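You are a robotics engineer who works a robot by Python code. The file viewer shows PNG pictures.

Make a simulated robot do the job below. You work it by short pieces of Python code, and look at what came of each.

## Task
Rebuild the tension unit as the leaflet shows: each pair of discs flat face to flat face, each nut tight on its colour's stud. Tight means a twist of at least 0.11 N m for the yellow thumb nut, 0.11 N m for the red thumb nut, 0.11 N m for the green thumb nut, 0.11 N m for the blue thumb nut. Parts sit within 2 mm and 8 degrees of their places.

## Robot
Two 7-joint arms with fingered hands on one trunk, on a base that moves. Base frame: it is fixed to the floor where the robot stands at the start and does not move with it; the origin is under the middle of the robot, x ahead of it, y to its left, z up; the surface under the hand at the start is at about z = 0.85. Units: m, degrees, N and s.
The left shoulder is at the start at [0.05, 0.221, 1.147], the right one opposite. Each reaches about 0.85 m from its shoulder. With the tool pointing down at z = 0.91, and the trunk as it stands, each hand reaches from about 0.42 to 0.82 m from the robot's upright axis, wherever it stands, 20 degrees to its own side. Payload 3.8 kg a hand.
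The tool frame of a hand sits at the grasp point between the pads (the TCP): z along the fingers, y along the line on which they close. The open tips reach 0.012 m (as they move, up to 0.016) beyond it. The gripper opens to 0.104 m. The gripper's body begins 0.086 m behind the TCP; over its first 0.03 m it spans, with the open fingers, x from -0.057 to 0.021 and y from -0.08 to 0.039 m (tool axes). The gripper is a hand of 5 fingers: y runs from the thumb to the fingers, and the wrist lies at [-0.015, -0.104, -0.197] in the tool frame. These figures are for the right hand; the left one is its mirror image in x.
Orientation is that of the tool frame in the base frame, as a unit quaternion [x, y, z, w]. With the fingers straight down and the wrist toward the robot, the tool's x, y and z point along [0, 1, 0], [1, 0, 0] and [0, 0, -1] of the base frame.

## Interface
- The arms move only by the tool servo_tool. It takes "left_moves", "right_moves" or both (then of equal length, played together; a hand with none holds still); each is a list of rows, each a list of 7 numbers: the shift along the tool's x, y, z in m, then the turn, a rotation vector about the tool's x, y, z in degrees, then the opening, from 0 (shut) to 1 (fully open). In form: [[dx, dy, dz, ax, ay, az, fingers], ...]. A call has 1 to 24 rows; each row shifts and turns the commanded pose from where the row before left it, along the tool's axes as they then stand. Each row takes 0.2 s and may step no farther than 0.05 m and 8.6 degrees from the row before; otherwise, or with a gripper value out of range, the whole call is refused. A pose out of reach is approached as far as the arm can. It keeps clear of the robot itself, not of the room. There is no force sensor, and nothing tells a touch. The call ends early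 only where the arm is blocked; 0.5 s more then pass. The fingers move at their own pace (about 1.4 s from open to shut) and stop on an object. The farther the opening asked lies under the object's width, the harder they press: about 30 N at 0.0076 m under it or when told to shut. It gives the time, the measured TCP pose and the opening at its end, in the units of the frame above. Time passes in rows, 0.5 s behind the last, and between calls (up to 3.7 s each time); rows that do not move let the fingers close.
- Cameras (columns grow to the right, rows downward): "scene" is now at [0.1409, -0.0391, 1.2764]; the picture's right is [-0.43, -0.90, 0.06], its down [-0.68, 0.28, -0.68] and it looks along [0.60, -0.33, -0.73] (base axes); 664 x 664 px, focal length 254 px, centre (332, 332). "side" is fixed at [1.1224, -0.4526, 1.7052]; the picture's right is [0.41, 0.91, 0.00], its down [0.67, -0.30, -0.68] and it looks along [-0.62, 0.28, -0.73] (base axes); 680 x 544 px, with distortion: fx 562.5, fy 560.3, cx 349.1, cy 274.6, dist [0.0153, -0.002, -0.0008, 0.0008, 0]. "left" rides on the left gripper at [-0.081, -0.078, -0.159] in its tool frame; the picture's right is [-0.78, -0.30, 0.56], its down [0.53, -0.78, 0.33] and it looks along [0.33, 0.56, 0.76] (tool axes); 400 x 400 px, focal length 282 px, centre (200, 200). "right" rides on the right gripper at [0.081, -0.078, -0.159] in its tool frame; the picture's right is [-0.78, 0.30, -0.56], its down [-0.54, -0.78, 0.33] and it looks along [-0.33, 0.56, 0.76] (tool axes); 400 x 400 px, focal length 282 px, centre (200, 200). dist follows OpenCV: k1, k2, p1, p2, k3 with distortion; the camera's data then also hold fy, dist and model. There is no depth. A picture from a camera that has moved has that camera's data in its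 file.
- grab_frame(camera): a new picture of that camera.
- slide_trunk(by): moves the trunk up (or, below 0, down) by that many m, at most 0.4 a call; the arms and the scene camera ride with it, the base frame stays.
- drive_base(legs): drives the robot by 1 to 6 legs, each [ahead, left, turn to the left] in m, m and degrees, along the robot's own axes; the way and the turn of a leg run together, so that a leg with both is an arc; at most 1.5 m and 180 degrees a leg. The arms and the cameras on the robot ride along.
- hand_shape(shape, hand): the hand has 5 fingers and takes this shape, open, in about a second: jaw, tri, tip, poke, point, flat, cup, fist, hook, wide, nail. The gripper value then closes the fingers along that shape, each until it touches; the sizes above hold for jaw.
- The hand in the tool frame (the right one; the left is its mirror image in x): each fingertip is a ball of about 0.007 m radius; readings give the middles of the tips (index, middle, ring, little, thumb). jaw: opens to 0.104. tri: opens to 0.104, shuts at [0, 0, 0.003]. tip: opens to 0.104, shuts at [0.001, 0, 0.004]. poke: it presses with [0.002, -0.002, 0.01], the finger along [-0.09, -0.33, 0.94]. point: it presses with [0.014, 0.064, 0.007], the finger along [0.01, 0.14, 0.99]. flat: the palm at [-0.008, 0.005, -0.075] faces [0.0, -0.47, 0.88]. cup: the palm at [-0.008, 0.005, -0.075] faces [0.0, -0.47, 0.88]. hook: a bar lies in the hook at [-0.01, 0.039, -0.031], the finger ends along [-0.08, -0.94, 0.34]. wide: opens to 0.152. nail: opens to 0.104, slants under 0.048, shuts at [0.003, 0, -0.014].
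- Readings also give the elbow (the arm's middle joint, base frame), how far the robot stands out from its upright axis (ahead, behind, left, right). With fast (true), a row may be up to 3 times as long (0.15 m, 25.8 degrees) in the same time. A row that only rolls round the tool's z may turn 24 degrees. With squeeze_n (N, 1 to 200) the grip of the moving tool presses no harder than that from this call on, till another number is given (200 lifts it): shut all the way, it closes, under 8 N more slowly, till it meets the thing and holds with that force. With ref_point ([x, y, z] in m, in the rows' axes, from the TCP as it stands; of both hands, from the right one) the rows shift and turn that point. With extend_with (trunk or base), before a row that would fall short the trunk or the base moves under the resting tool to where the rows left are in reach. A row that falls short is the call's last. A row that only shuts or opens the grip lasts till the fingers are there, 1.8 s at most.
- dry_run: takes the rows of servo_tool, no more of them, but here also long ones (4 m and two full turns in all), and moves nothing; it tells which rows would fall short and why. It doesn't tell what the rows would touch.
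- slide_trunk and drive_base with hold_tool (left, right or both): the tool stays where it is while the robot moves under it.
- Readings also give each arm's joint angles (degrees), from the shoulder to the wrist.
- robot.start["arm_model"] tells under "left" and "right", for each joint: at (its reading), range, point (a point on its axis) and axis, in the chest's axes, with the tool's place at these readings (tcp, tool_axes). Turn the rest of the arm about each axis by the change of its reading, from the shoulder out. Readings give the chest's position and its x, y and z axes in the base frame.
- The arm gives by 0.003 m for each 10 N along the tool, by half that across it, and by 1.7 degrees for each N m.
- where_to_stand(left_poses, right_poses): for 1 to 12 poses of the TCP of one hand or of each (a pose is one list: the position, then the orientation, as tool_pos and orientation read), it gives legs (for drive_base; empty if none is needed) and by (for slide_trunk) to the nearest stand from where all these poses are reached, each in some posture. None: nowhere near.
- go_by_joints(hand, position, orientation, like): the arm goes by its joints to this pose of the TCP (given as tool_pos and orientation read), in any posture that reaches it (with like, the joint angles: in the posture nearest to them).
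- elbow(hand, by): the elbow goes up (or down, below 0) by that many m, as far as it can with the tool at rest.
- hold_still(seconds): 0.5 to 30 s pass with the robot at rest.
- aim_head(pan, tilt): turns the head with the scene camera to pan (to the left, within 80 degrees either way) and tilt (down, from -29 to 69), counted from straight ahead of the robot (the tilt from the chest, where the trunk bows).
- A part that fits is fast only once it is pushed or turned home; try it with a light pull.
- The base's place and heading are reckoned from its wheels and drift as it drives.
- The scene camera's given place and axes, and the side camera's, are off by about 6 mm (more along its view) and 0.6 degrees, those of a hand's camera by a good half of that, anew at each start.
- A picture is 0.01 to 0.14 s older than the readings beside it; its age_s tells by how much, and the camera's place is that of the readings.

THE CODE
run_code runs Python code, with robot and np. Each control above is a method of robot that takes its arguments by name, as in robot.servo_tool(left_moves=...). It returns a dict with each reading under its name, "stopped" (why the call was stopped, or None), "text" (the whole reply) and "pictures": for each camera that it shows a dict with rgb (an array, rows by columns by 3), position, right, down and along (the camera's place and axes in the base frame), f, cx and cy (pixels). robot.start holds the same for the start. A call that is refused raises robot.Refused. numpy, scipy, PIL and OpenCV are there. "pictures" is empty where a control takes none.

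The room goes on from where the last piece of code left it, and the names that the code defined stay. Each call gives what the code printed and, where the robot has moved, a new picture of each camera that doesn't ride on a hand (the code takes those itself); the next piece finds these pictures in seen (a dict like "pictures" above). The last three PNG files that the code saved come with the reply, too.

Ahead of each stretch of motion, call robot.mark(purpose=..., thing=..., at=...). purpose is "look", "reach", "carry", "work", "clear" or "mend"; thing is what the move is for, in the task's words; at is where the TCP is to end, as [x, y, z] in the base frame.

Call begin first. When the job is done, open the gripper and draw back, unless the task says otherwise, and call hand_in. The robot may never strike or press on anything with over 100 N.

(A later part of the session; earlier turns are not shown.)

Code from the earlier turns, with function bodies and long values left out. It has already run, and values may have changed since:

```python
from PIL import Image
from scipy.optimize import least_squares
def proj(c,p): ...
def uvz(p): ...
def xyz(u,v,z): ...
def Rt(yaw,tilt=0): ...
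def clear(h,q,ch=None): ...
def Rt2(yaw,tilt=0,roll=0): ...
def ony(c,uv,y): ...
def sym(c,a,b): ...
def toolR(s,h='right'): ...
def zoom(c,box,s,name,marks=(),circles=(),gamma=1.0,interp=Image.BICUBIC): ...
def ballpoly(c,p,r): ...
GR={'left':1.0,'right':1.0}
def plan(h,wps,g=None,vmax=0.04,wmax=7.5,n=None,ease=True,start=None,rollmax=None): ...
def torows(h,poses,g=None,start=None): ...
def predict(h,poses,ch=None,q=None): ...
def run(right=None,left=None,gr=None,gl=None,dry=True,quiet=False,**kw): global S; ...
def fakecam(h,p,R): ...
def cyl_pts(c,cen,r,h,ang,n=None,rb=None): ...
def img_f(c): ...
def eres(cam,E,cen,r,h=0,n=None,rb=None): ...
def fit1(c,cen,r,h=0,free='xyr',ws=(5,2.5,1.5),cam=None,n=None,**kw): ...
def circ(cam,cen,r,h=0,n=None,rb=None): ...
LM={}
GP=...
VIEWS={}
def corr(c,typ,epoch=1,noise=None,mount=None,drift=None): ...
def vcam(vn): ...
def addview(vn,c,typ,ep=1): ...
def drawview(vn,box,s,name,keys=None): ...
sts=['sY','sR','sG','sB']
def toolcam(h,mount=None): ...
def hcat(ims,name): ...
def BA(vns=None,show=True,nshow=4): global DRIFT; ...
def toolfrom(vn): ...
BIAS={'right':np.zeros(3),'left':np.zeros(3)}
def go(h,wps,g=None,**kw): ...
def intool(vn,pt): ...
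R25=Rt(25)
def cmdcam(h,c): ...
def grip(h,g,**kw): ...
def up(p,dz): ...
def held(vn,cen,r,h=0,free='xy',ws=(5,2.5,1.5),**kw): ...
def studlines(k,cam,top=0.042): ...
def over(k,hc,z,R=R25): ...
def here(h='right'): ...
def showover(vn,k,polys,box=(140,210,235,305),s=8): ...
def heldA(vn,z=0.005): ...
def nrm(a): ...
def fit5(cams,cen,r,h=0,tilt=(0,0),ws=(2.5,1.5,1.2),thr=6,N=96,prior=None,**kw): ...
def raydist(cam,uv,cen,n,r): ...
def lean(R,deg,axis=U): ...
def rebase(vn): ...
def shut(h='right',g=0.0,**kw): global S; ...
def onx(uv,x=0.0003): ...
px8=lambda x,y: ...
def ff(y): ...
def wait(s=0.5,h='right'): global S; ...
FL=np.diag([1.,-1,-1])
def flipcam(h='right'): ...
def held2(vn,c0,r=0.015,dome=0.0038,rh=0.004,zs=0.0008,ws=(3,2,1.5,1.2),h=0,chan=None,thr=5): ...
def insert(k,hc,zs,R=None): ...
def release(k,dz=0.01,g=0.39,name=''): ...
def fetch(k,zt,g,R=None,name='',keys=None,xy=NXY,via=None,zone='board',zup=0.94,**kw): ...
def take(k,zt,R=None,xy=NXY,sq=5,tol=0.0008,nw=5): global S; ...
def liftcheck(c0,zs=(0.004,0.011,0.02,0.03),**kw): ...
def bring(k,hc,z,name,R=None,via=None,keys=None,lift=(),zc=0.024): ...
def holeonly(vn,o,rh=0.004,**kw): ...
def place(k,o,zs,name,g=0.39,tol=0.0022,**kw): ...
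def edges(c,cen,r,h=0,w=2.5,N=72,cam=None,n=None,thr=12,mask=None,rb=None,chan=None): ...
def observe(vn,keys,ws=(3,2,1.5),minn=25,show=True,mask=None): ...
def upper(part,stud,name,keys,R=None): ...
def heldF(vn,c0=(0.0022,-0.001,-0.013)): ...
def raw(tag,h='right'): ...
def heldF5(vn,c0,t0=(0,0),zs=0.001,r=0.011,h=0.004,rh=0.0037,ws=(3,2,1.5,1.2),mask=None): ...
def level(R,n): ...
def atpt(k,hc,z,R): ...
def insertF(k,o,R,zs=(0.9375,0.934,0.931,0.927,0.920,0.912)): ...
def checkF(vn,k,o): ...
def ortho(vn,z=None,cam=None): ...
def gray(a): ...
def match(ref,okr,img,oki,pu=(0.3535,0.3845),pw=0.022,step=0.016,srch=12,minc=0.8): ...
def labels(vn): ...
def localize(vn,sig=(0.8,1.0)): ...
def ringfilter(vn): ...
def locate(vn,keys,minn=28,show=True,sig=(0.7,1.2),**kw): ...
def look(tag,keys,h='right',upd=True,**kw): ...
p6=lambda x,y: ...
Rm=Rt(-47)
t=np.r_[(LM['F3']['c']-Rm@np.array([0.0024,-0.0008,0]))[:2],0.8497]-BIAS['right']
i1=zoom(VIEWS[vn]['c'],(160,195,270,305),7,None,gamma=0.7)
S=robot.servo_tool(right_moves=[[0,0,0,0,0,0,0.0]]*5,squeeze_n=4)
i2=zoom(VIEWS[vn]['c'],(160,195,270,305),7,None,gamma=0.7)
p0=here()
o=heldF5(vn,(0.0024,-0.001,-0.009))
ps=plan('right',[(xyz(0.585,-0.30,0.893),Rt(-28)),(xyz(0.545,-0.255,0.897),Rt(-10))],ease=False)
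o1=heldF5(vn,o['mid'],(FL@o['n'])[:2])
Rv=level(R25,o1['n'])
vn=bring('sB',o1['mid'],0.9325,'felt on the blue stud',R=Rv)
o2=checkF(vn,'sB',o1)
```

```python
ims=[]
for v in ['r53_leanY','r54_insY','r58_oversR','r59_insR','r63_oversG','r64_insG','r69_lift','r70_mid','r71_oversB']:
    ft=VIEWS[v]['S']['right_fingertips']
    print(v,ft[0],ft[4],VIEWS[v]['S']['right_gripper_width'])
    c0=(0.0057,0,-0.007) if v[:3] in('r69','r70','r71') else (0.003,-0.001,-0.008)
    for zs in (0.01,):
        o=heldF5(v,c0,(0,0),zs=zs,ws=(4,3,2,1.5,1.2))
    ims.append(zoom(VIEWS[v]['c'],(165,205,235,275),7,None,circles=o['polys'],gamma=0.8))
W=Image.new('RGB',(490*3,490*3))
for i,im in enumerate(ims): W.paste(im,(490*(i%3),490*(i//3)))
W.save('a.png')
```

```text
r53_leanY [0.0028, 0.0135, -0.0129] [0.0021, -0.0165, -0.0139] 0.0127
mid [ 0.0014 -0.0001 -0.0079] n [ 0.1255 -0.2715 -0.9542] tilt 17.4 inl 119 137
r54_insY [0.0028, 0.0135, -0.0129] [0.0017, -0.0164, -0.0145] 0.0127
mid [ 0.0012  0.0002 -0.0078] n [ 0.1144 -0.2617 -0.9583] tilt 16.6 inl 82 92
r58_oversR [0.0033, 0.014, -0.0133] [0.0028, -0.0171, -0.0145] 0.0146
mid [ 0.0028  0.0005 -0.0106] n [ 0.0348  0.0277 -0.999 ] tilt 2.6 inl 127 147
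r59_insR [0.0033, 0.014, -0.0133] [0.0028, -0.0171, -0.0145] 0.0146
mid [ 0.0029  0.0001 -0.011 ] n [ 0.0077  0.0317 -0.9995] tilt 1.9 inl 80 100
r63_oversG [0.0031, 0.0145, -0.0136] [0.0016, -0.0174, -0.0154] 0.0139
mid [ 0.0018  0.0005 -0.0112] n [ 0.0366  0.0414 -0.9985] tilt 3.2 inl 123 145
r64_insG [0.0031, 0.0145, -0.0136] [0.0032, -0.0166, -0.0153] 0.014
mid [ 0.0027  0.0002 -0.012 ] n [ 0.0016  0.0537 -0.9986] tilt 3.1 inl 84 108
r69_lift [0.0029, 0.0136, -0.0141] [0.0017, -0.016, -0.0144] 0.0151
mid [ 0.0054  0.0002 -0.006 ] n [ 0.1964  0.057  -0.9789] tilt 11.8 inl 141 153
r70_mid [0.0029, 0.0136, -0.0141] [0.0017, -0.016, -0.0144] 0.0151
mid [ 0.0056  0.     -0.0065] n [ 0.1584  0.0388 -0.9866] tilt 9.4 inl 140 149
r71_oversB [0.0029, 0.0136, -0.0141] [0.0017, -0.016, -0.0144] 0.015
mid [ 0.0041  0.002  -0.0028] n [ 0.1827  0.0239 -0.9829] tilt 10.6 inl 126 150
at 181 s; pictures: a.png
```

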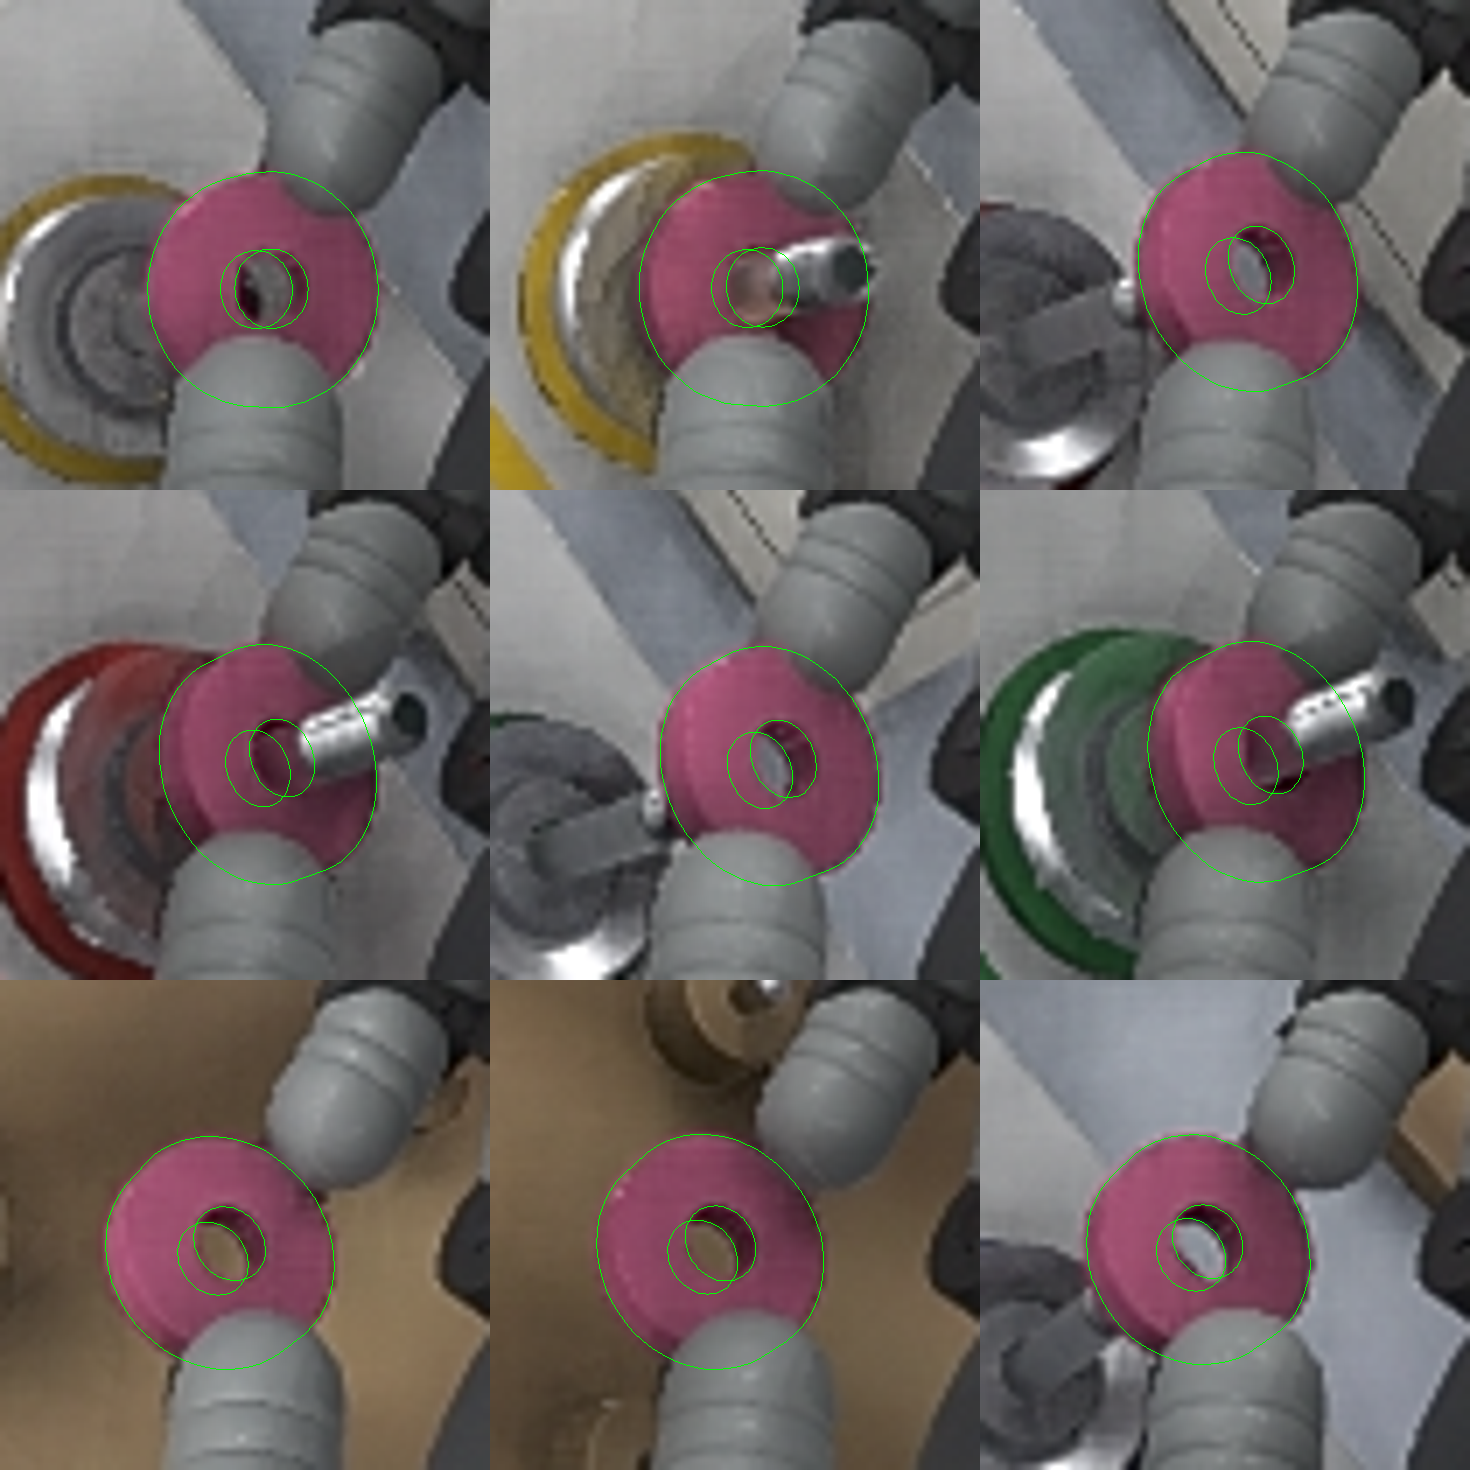

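```python
oo=dict(o2);oo['mid']=np.array([0.0057,0.0,-0.0066])
ok,im=insertF('sB',oo,Rv,zs=(0.9375,0.934,0.931,0.927,0.921,0.915))
print(ok);im.save('a.png')
```

```text
right t 182.1 uvz [ 0.4054 -0.1736  0.9066] err mm [-1.3  0.3  0.3] deg [ 0.13 -0.05 -0.09] w 0.0137 q [-25.9, 44.4, -12.5, 124.5, 34.8, -43.6, 8.5]
mid [ 0.0054  0.0009 -0.0047] n [ 0.114   0.2021 -0.9727] tilt 13.4 inl 66 106
felt - stud [0.0008 0.0005 0.0234] dw -0.0013
True
at 182 s; pictures: scene, side, a.png
```

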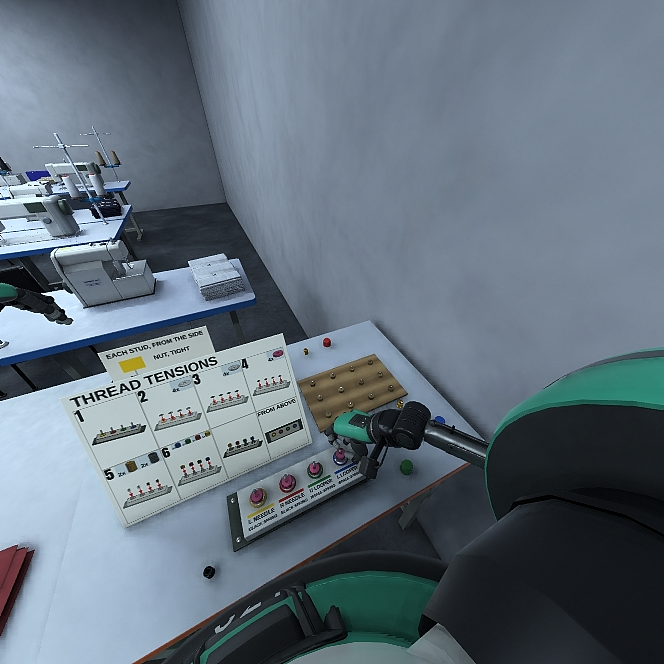

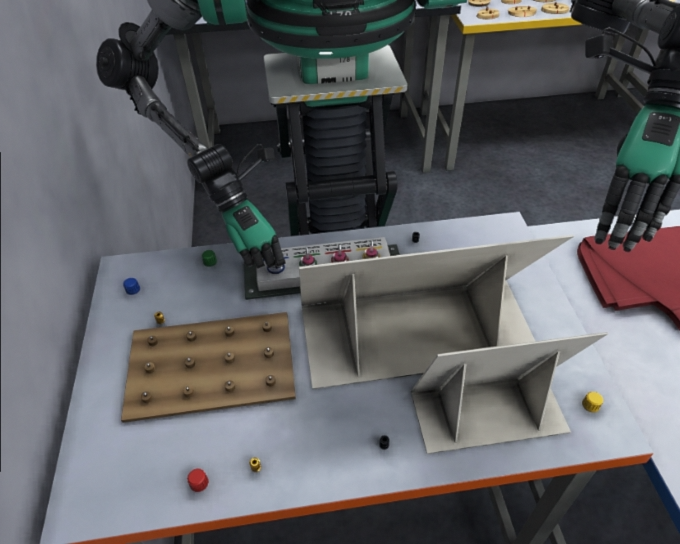

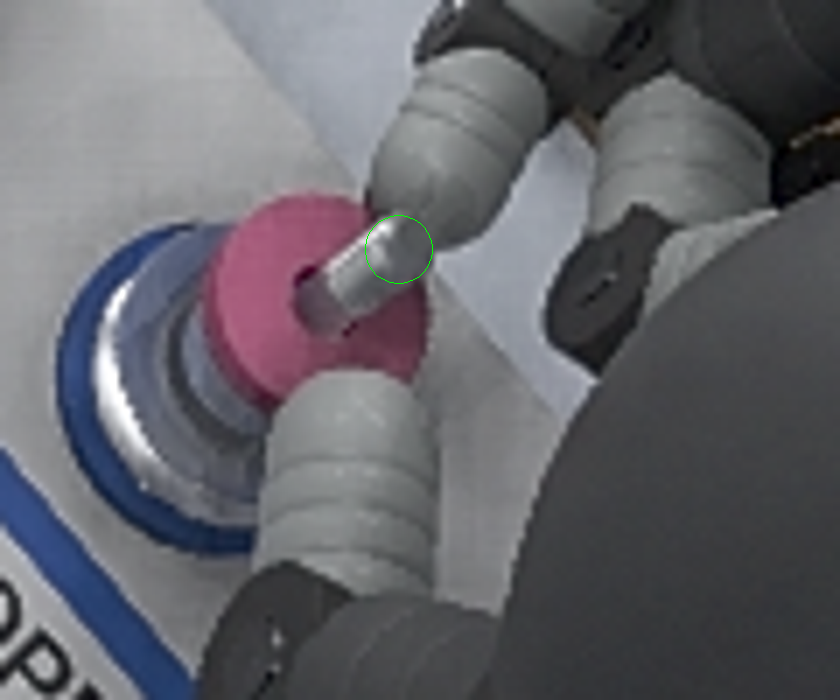

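```python
vn,im=release('sB',0.003,g=0.33,name='felt on the blue stud')
im.save('a.png')
SC=robot.grab_frame(camera='scene')['pictures']['scene'];SD=robot.grab_frame(camera='side')['pictures']['side']
```

```text
t 184.1 w 0.0341 [0.002, 0.0239, -0.0134] [-0.0092, -0.0045, -0.0481] [0.0017, -0.0253, -0.0151] None
at 184 s; pictures: scene, side, a.png
```

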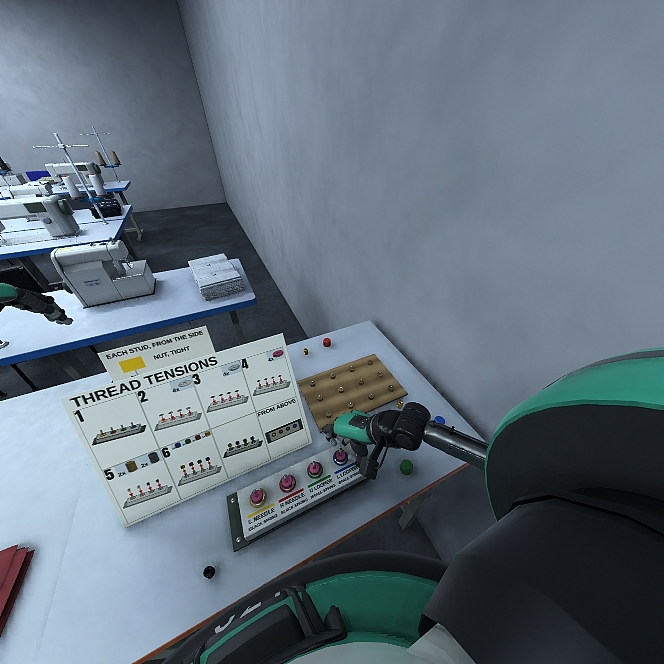

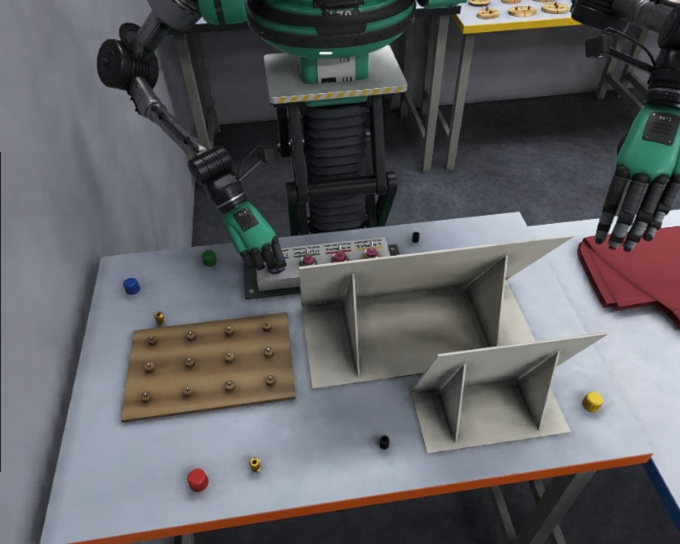

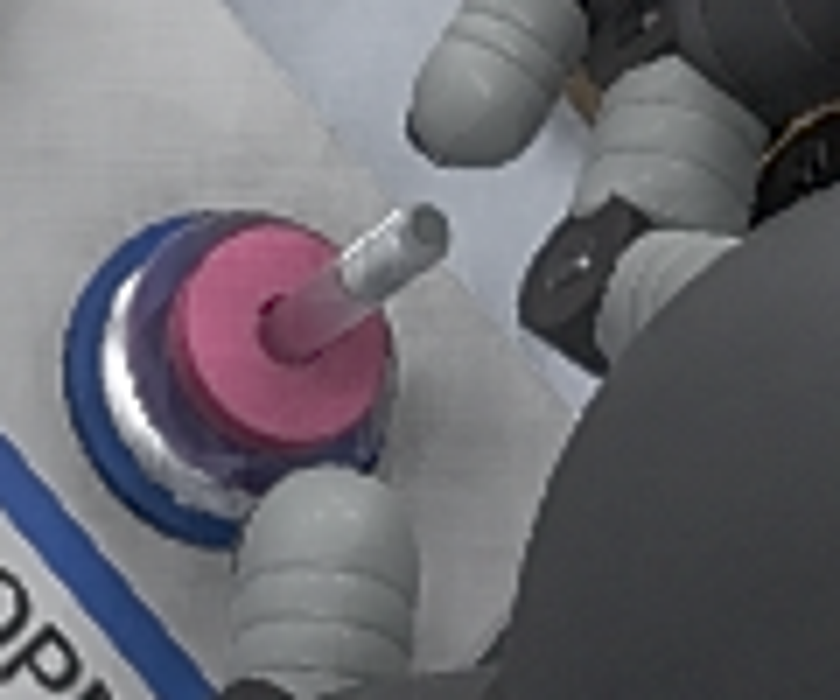

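```python
for v,k in (('r55_relsY','sY'),('r60_relsR','sR'),('r65_relsG','sG'),(vn,'sB')):
    cam=vcam(v);c=VIEWS[v]['c']
    best=None
    for z in (0.900,0.903,0.906,0.909):
        f=fit1(c,np.r_[LM[k]['c'][:2],z],0.011,0.004,free='xy',ws=(3,2,1.5),cam=cam,chan=(0.5,-1,0.5),thr=6)
        if f is None: continue
        d=f['c']-cam['position'];dd=d[:2]/d[2]
        # slide along the ray to the stud's axis
        e=LM[k]['c'][:2]-f['c'][:2];dz=(e@dd)/(dd@dd)
        if best is None or f['n']>best[0]: best=(f['n'],z+dz,np.round((e-dd*dz)*1e3,1),f['rms'])
    print(k,best)
sc=corr(SC,'scene');sd=corr(SD,'side')
P0={'bn':(0.479,-0.396),'bf':(0.802,-0.229),'kn':(0.338,0.138),'kf':(0.793,-0.022),'nG':(0.333,-0.302),'nB':(0.388,-0.455),'nR':(0.813,-0.316),'nY':(0.777,0.343)}
W=Image.new('RGB',(8*200,400))
for i,(k,p) in enumerate(P0.items()):
    for j,(c,cc) in enumerate(((SC,sc),(SD,sd))):
        uv=proj(cc,xyz(*p,0.862)).round().astype(int)
        W.paste(zoom(c,(uv[0]-20,uv[1]-20,uv[0]+20,uv[1]+20),5,None,gamma=0.7),(200*i,200*j))
W.save('a.png')
```

```text
sY (63, np.float64(0.9048892752097627), array([-0.1, -0.1]), 0.18801854021336778)
sR (38, np.float64(0.904285664892613), array([-0.1, -0.1]), 0.21562594127378762)
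sG (58, np.float64(0.9021922698057581), array([-0.2, -0.4]), 0.3124028893161247)
sB (43, np.float64(0.9041544286428889), array([-0.1, -0.2]), 0.18518008779425962)
at 184 s; pictures: a.png
```

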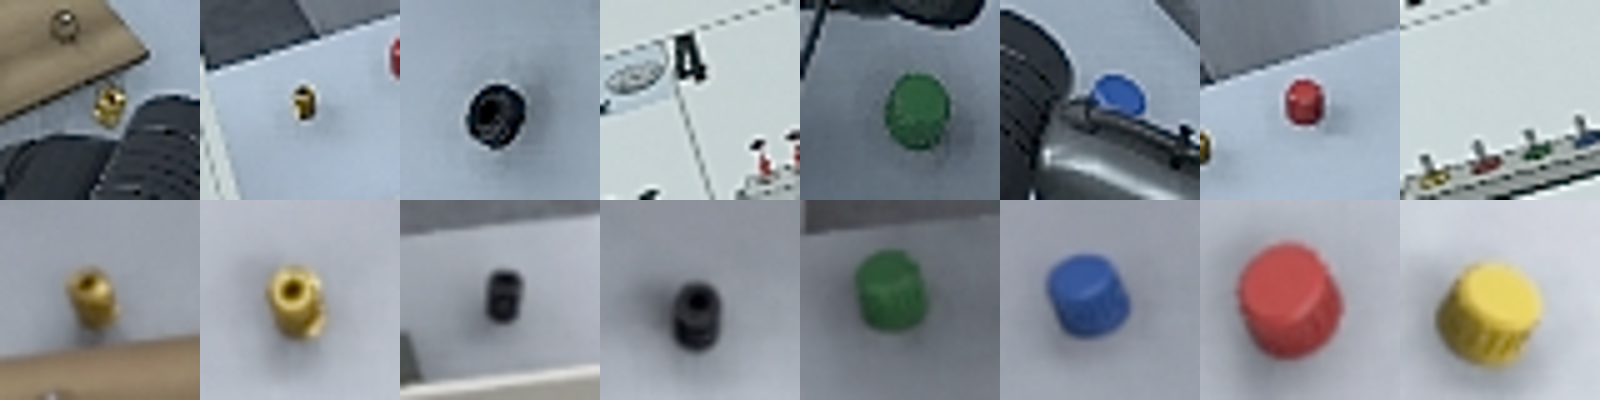

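```python
print(GP)
def feltz(v,k,show=None):
    cam=vcam(v);c=VIEWS[v]['c'];best=None
    for z in (0.900,0.902,0.904,0.906,0.909):
        f=fit1(c,np.r_[LM[k]['c'][:2],z],0.011,0.004,free='xy',ws=(3,2,1.5),cam=cam,chan=(0.5,-1,0.5),thr=6)
        if f is None: continue
        d=f['c']-cam['position'];dd=d[:2]/d[2]
        e=LM[k]['c'][:2]-f['c'][:2];dz=(e@dd)/(dd@dd)
        if best is None or f['n']>best[0]: best=(f['n'],round(z+dz,4),np.round((e-dd*dz)*1e3,1),round(f['rms'],2))
    return best
for v in ('r71_oversB',vn):
    for k in sts: print(v,k,feltz(v,k))
zoom(VIEWS[vn]['c'],(0,0,400,400),3,'a.png',gamma=0.8)
zoom(VIEWS['r71_oversB']['c'],(0,40,240,320),5,'b.png',gamma=0.8)
```

```text
{'A': {'z': np.float64(0.8683934221285761), 'r': np.float64(0.014957676951644877), 'h': 0.0}, 'B': {'z': np.float64(0.8716639700747147), 'r': np.float64(0.015084054705545377), 'h': 0.0}, 'F': {'z': np.float64(0.8732642014460649), 'r': 0.0109, 'h': 0.0042, 'chan': (0.5, -1, 0.5)}, 'F3': {'z': np.float64(0.8635108164885831), 'r': 0.0109, 'h': 0.0042, 'chan': (0.5, -1, 0.5)}, 'S': {'z': np.float64(0.8895394528868955), 'r': np.float64(0.017987566088365648), 'h': 0.0015}, 'D': {'z': 0.8586, 'r': 0.015, 'h': 0.0}, 'P': {'z': 0.8686, 'r': 0.0081, 'h': 0.0}}
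r71_oversB sY (46, np.float64(0.9028), array([-0.2,  0.2]), 0.27)
r71_oversB sR (36, np.float64(0.9038), array([-0.2,  0.3]), 0.2)
r71_oversB sG (42, np.float64(0.9058), array([ 0.1, -0.5]), 0.3)
r71_oversB sB None
r73_relsB sY (45, np.float64(0.9028), array([-0.2,  0.2]), 0.28)
r73_relsB sR (35, np.float64(0.9074), array([-0.2,  0.3]), 0.15)
r73_relsB sG (48, np.float64(0.9032), array([ 0.1, -0.5]), 0.2)
r73_relsB sB (43, np.float64(0.9042), array([-0.1, -0.2]), 0.19)
at 184 s; pictures: a.png, b.png
```

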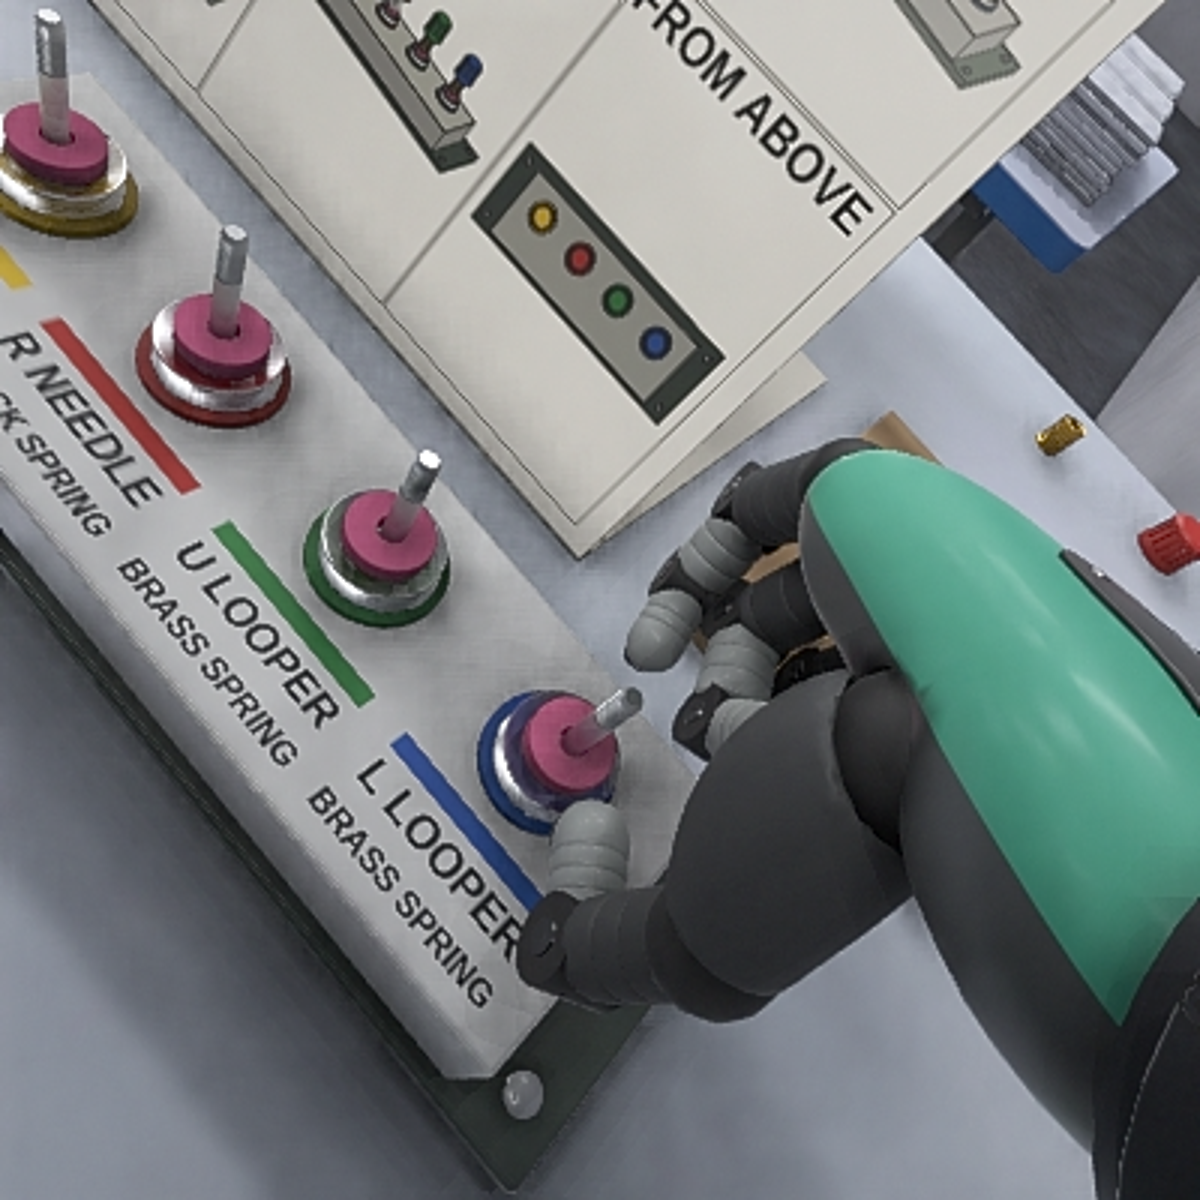

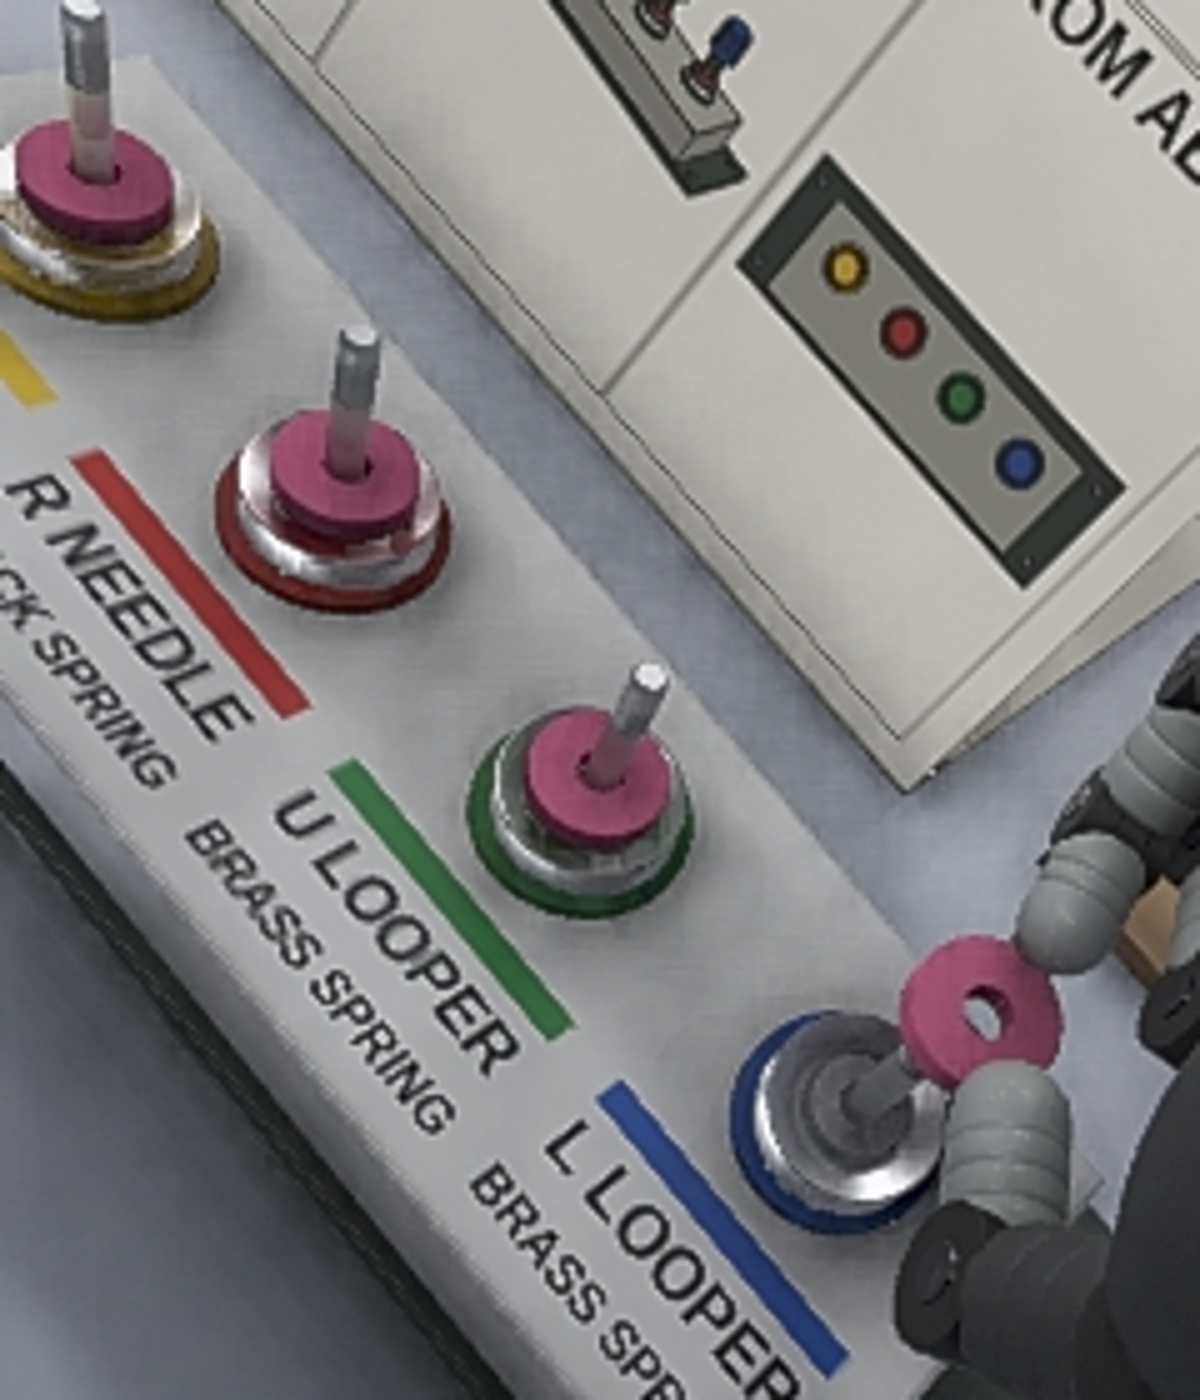

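```python
def sheet(k,p,maxn=12,half=28,s=5,name='a.png',z=0.862):
    L=[]
    for v in VIEWS:
        if VIEWS[v]['typ']!='right': continue
        cam=vcam(v);P=xyz(*p,z);d=(P-cam['position'])@cam['along']
        if d<0.05: continue
        uv=proj(cam,P)
        if 12<uv[0]<388 and 12<uv[1]<388: L.append((d,v,uv))
    L.sort(key=lambda x:x[0]);print(k,[(v,round(d,2),uv.round()) for d,v,uv in L[:maxn]])
    L=L[:maxn];n=6;W=Image.new('RGB',(n*2*half*s,((len(L)+n-1)//n)*2*half*s+1))
    for i,(d,v,uv) in enumerate(L):
        u=uv.round().astype(int);W.paste(zoom(VIEWS[v]['c'],(u[0]-half,u[1]-half,u[0]+half,u[1]+half),s,None,gamma=0.7),((i%n)*2*half*s,(i//n)*2*half*s))
    W.save(name);return L
sheet('bn',P0['bn'],24,name='a.png');sheet('bf',P0['bf'],18,name='b.png');sheet('kn',P0['kn'],12,name='c.png');
```

```text
bn [('r46_atB4', np.float64(0.12), array([ 20., 382.])), ('r30_atA4', np.float64(0.16), array([130., 288.])), ('r25_atA3', np.float64(0.16), array([197., 387.])), ('r26_lift', np.float64(0.18), array([174., 378.])), ('r70_mid', np.float64(0.25), array([296., 376.])), ('r13_heldFD2', np.float64(0.26), array([245., 383.])), ('r12_heldFD', np.float64(0.26), array([245., 383.])), ('r11_heldFD', np.float64(0.26), array([245., 383.])), ('r10_atFD', np.float64(0.26), array([246., 385.])), ('r14_drag', np.float64(0.26), array([250., 388.])), ('r15_rel', np.float64(0.27), array([250., 387.])), ('r31_oversB', np.float64(0.31), array([326., 387.])), ('r47_oversB', np.float64(0.31), array([322., 387.])), ('r_drove', np.float64(0.41), array([ 83., 263.])), ('r_up', np.float64(0.43), array([140., 310.])), ('r_start', np.float64(0.43), array([140., 310.]))]
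bf [('r62_shut', np.float64(0.28), array([185.,  13.])), ('r56_atF2', np.float64(0.28), array([265., 130.])), ('r57_shut', np.float64(0.28), array([264., 132.])), ('r50_atF1', np.float64(0.29), array([307., 204.])), ('r51_lift', np.float64(0.31), array([287., 216.])), ('r46_atB4', np.float64(0.32), array([218.,  13.])), ('r42_atB3', np.float64(0.32), array([251.,  64.])), ('r38_atB2', np.float64(0.33), array([287., 117.])), ('r34_atB1', np.float64(0.33), array([321., 165.])), ('r13_heldFD2', np.float64(0.34), array([254.,  43.])), ('r12_heldFD', np.float64(0.34), array([254.,  43.])), ('r10_atFD', np.float64(0.34), array([254.,  45.])), ('r11_heldFD', np.float64(0.34), array([254.,  44.])), ('r70_mid', np.float64(0.34), array([200.,  44.])), ('r19_nailshut', np.float64(0.34), array([283.,  73.])), ('r18_onboard', np.float64(0.34), array([283.,  72.])), ('r20_nailshut', np.float64(0.34), array([283.,  73.])), ('r14_drag', np.float64(0.34), array([258.,  55.]))]
kn [('r54_insY', np.float64(0.2), array([ 19., 184.])), ('r55_relsY', np.float64(0.2), array([ 19., 185.])), ('r53_leanY', np.float64(0.23), array([ 26., 194.]))]
at 184 s; pictures: a.png, b.png, c.png
```

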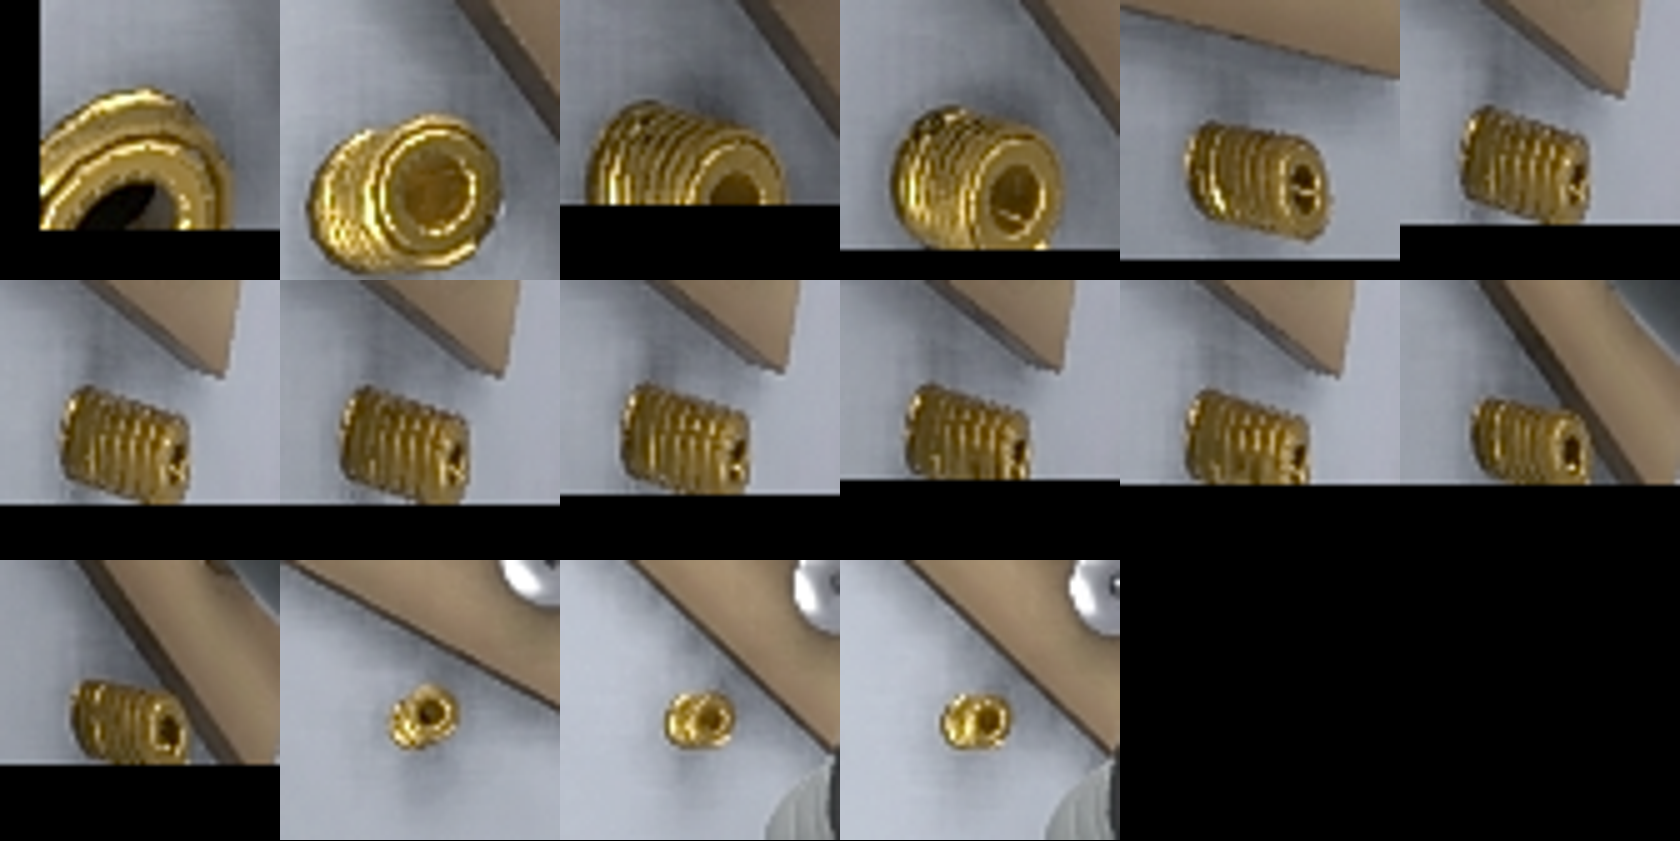

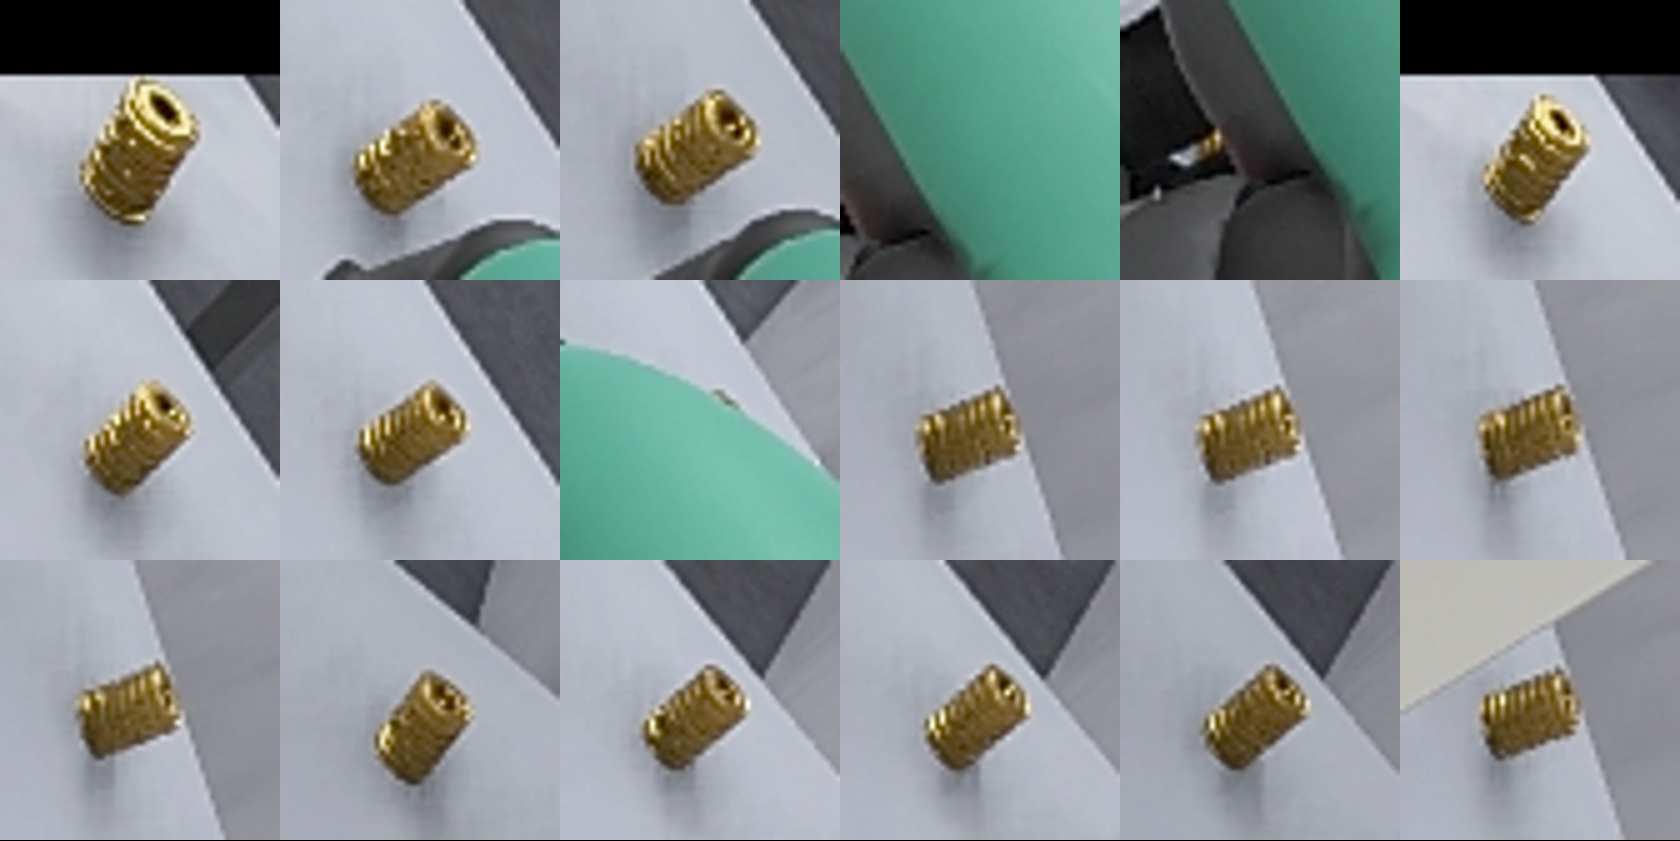

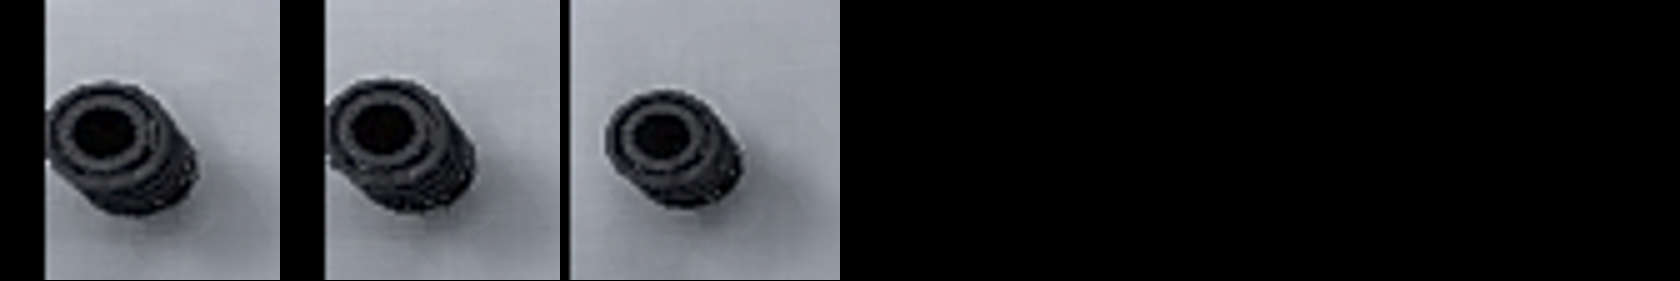

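```python
def mvfit(views,p,r,h,z0=0.85,chan=None,ws=(6,3,2,1.5),thr=8,free=(0,1,2,3),verbose=True,extra=()):
    x=np.array([*xyz(*p,0)[:2]*1e3,r*1e3,h*1e3]);free=list(free)
    VV=[(VIEWS[v]['c'],vcam(v),v) for v in views]+list(extra)
    def un(y): xx=x.copy();xx[free]=y;return np.r_[xx[:2]*1e-3,z0+xx[3]*1e-3],xx[2]*1e-3,xx[3]*1e-3
    for w in ws:
        cen,r_,h_=un(x[free]);Es=[edges(c,cen,r_,h_,w,cam=cam,chan=chan,thr=thr) for c,cam,_ in VV]
        def f(y):
            cen,r_,h_=un(y);return np.concatenate([eres(cam,E,cen,r_,h_) for (c,cam,_),E in zip(VV,Es) if len(E)>5])
        x[free]=least_squares(f,x[free],loss='cauchy',f_scale=0.25*w).x
    cen,r_,h_=un(x[free])
    if verbose: print(uvz(cen),'r',round(r_,5),'h',round(h_,5),[(v,len(E),round(float(np.median(np.abs(eres(cam,E,cen,r_,h_)))),2)) for (c,cam,v),E in zip(VV,Es) if len(E)>5])
    return cen,r_,h_
BRS=(0.5,0.3,-1)
PT={}
PT['bn']=mvfit(['r30_atA4','r25_atA3','r26_lift','r70_mid','r13_heldFD2','r15_rel','r31_oversB','r47_oversB','r_drove'],P0['bn'],0.008,0.02,chan=BRS)
PT['bf']=mvfit(['r62_shut','r56_atF2','r57_shut','r46_atB4','r42_atB3','r38_atB2','r13_heldFD2','r70_mid','r19_nailshut','r73_relsB'],P0['bf'],0.008,0.02,chan=BRS)
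PT['kn']=mvfit(['r54_insY','r55_relsY','r53_leanY'],P0['kn'],0.008,0.02,chan=(-.33,-.33,-.33))
PT['kn2']=mvfit(['r54_insY','r55_relsY','r53_leanY'],P0['kn'],0.008,0.02,chan=(-.33,-.33,-.33),extra=[(SC,sc,'sc'),(SD,sd,'sd')])
ims=[]
for k,v in (('bn','r30_atA4'),('bn','r70_mid'),('bf','r62_shut'),('bf','r13_heldFD2'),('kn','r53_leanY')):
    cam=vcam(v);u=proj(cam,PT[k][0]-[0,0,0.01]).round().astype(int)
    ims.append(zoom(VIEWS[v]['c'],(u[0]-24,u[1]-24,u[0]+24,u[1]+24),7,None,circles=[circ(cam,*PT[k]),circ(cam,PT[k][0],0.0037)],gamma=0.7))
hcat(ims,'a.png')
```

```text
[ 0.4748 -0.3998  0.8683] r 0.00776 h 0.01829 [('r30_atA4', 72, 0.22), ('r25_atA3', 36, 0.24), ('r26_lift', 40, 1.53), ('r70_mid', 66, 1.37), ('r13_heldFD2', 60, 0.2), ('r15_rel', 51, 0.3), ('r31_oversB', 46, 0.12), ('r47_oversB', 47, 0.23), ('r_drove', 72, 0.18)]
[ 0.8006 -0.2312  0.8685] r 0.00761 h 0.01851 [('r62_shut', 66, 0.82), ('r56_atF2', 72, 0.22), ('r57_shut', 72, 1.14), ('r46_atB4', 72, 0.41), ('r42_atB3', 72, 0.18), ('r38_atB2', 72, 0.19), ('r13_heldFD2', 72, 0.34), ('r70_mid', 70, 1.22), ('r19_nailshut', 72, 0.35), ('r73_relsB', 72, 0.2)]
[0.3348 0.1395 0.8658] r 0.00812 h 0.01577 [('r54_insY', 56, 0.3), ('r55_relsY', 55, 0.46), ('r53_leanY', 72, 0.33)]
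[0.3346 0.139  0.8691] r 0.00761 h 0.01913 [('r54_insY', 55, 0.55), ('r55_relsY', 54, 0.66), ('r53_leanY', 72, 0.21), ('sc', 72, 0.37), ('sd', 72, 0.52)]
at 184 s; pictures: a.png
```

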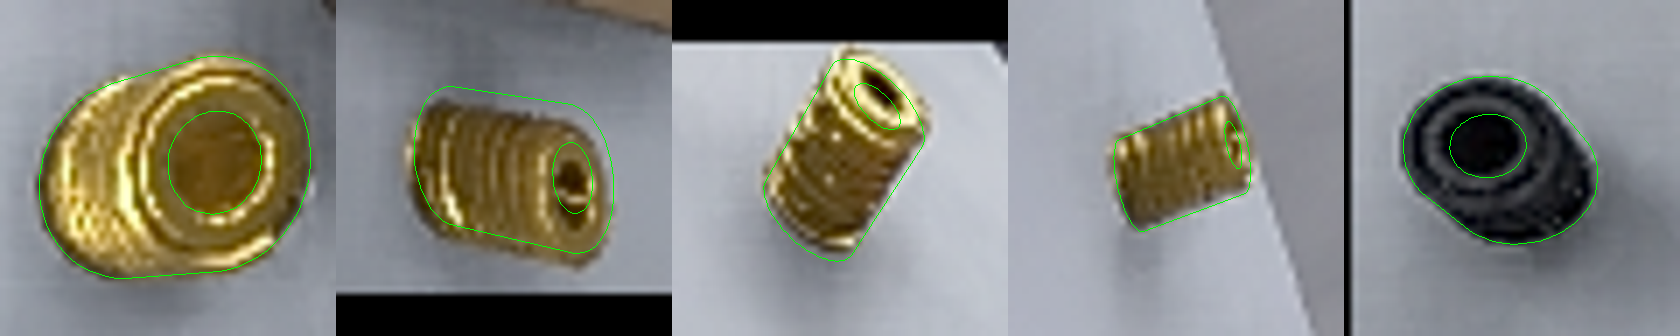

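```python
sheet('nG',P0['nG'],12,half=40,s=3,name='a.png');sheet('nB',P0['nB'],12,half=40,s=3,name='b.png');sheet('nR',P0['nR'],18,half=30,s=4,name='c.png');
```

```text
nG []
nB [('r_drove', np.float64(0.38), array([ 87., 344.]))]
nR [('r66_atF3', np.float64(0.2), array([61., 33.])), ('r69_lift', np.float64(0.22), array([56., 52.])), ('r61_atF4', np.float64(0.29), array([239.,  83.])), ('r62_shut', np.float64(0.29), array([242.,  85.])), ('r50_atF1', np.float64(0.29), array([354., 272.])), ('r56_atF2', np.float64(0.3), array([316., 196.])), ('r57_shut', np.float64(0.3), array([315., 197.])), ('r51_lift', np.float64(0.32), array([331., 279.])), ('r46_atB4', np.float64(0.33), array([265.,  76.])), ('r42_atB3', np.float64(0.33), array([297., 125.])), ('r38_atB2', np.float64(0.34), array([331., 174.])), ('r34_atB1', np.float64(0.34), array([364., 221.])), ('r19_nailshut', np.float64(0.37), array([329., 121.])), ('r18_onboard', np.float64(0.37), array([329., 120.])), ('r20_nailshut', np.float64(0.37), array([329., 121.])), ('r30_atA4', np.float64(0.37), array([288.,  66.])), ('r25_atA3', np.float64(0.37), array([317., 111.])), ('r70_mid', np.float64(0.38), array([254.,  80.]))]
at 184 s; pictures: b.png, c.png
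```

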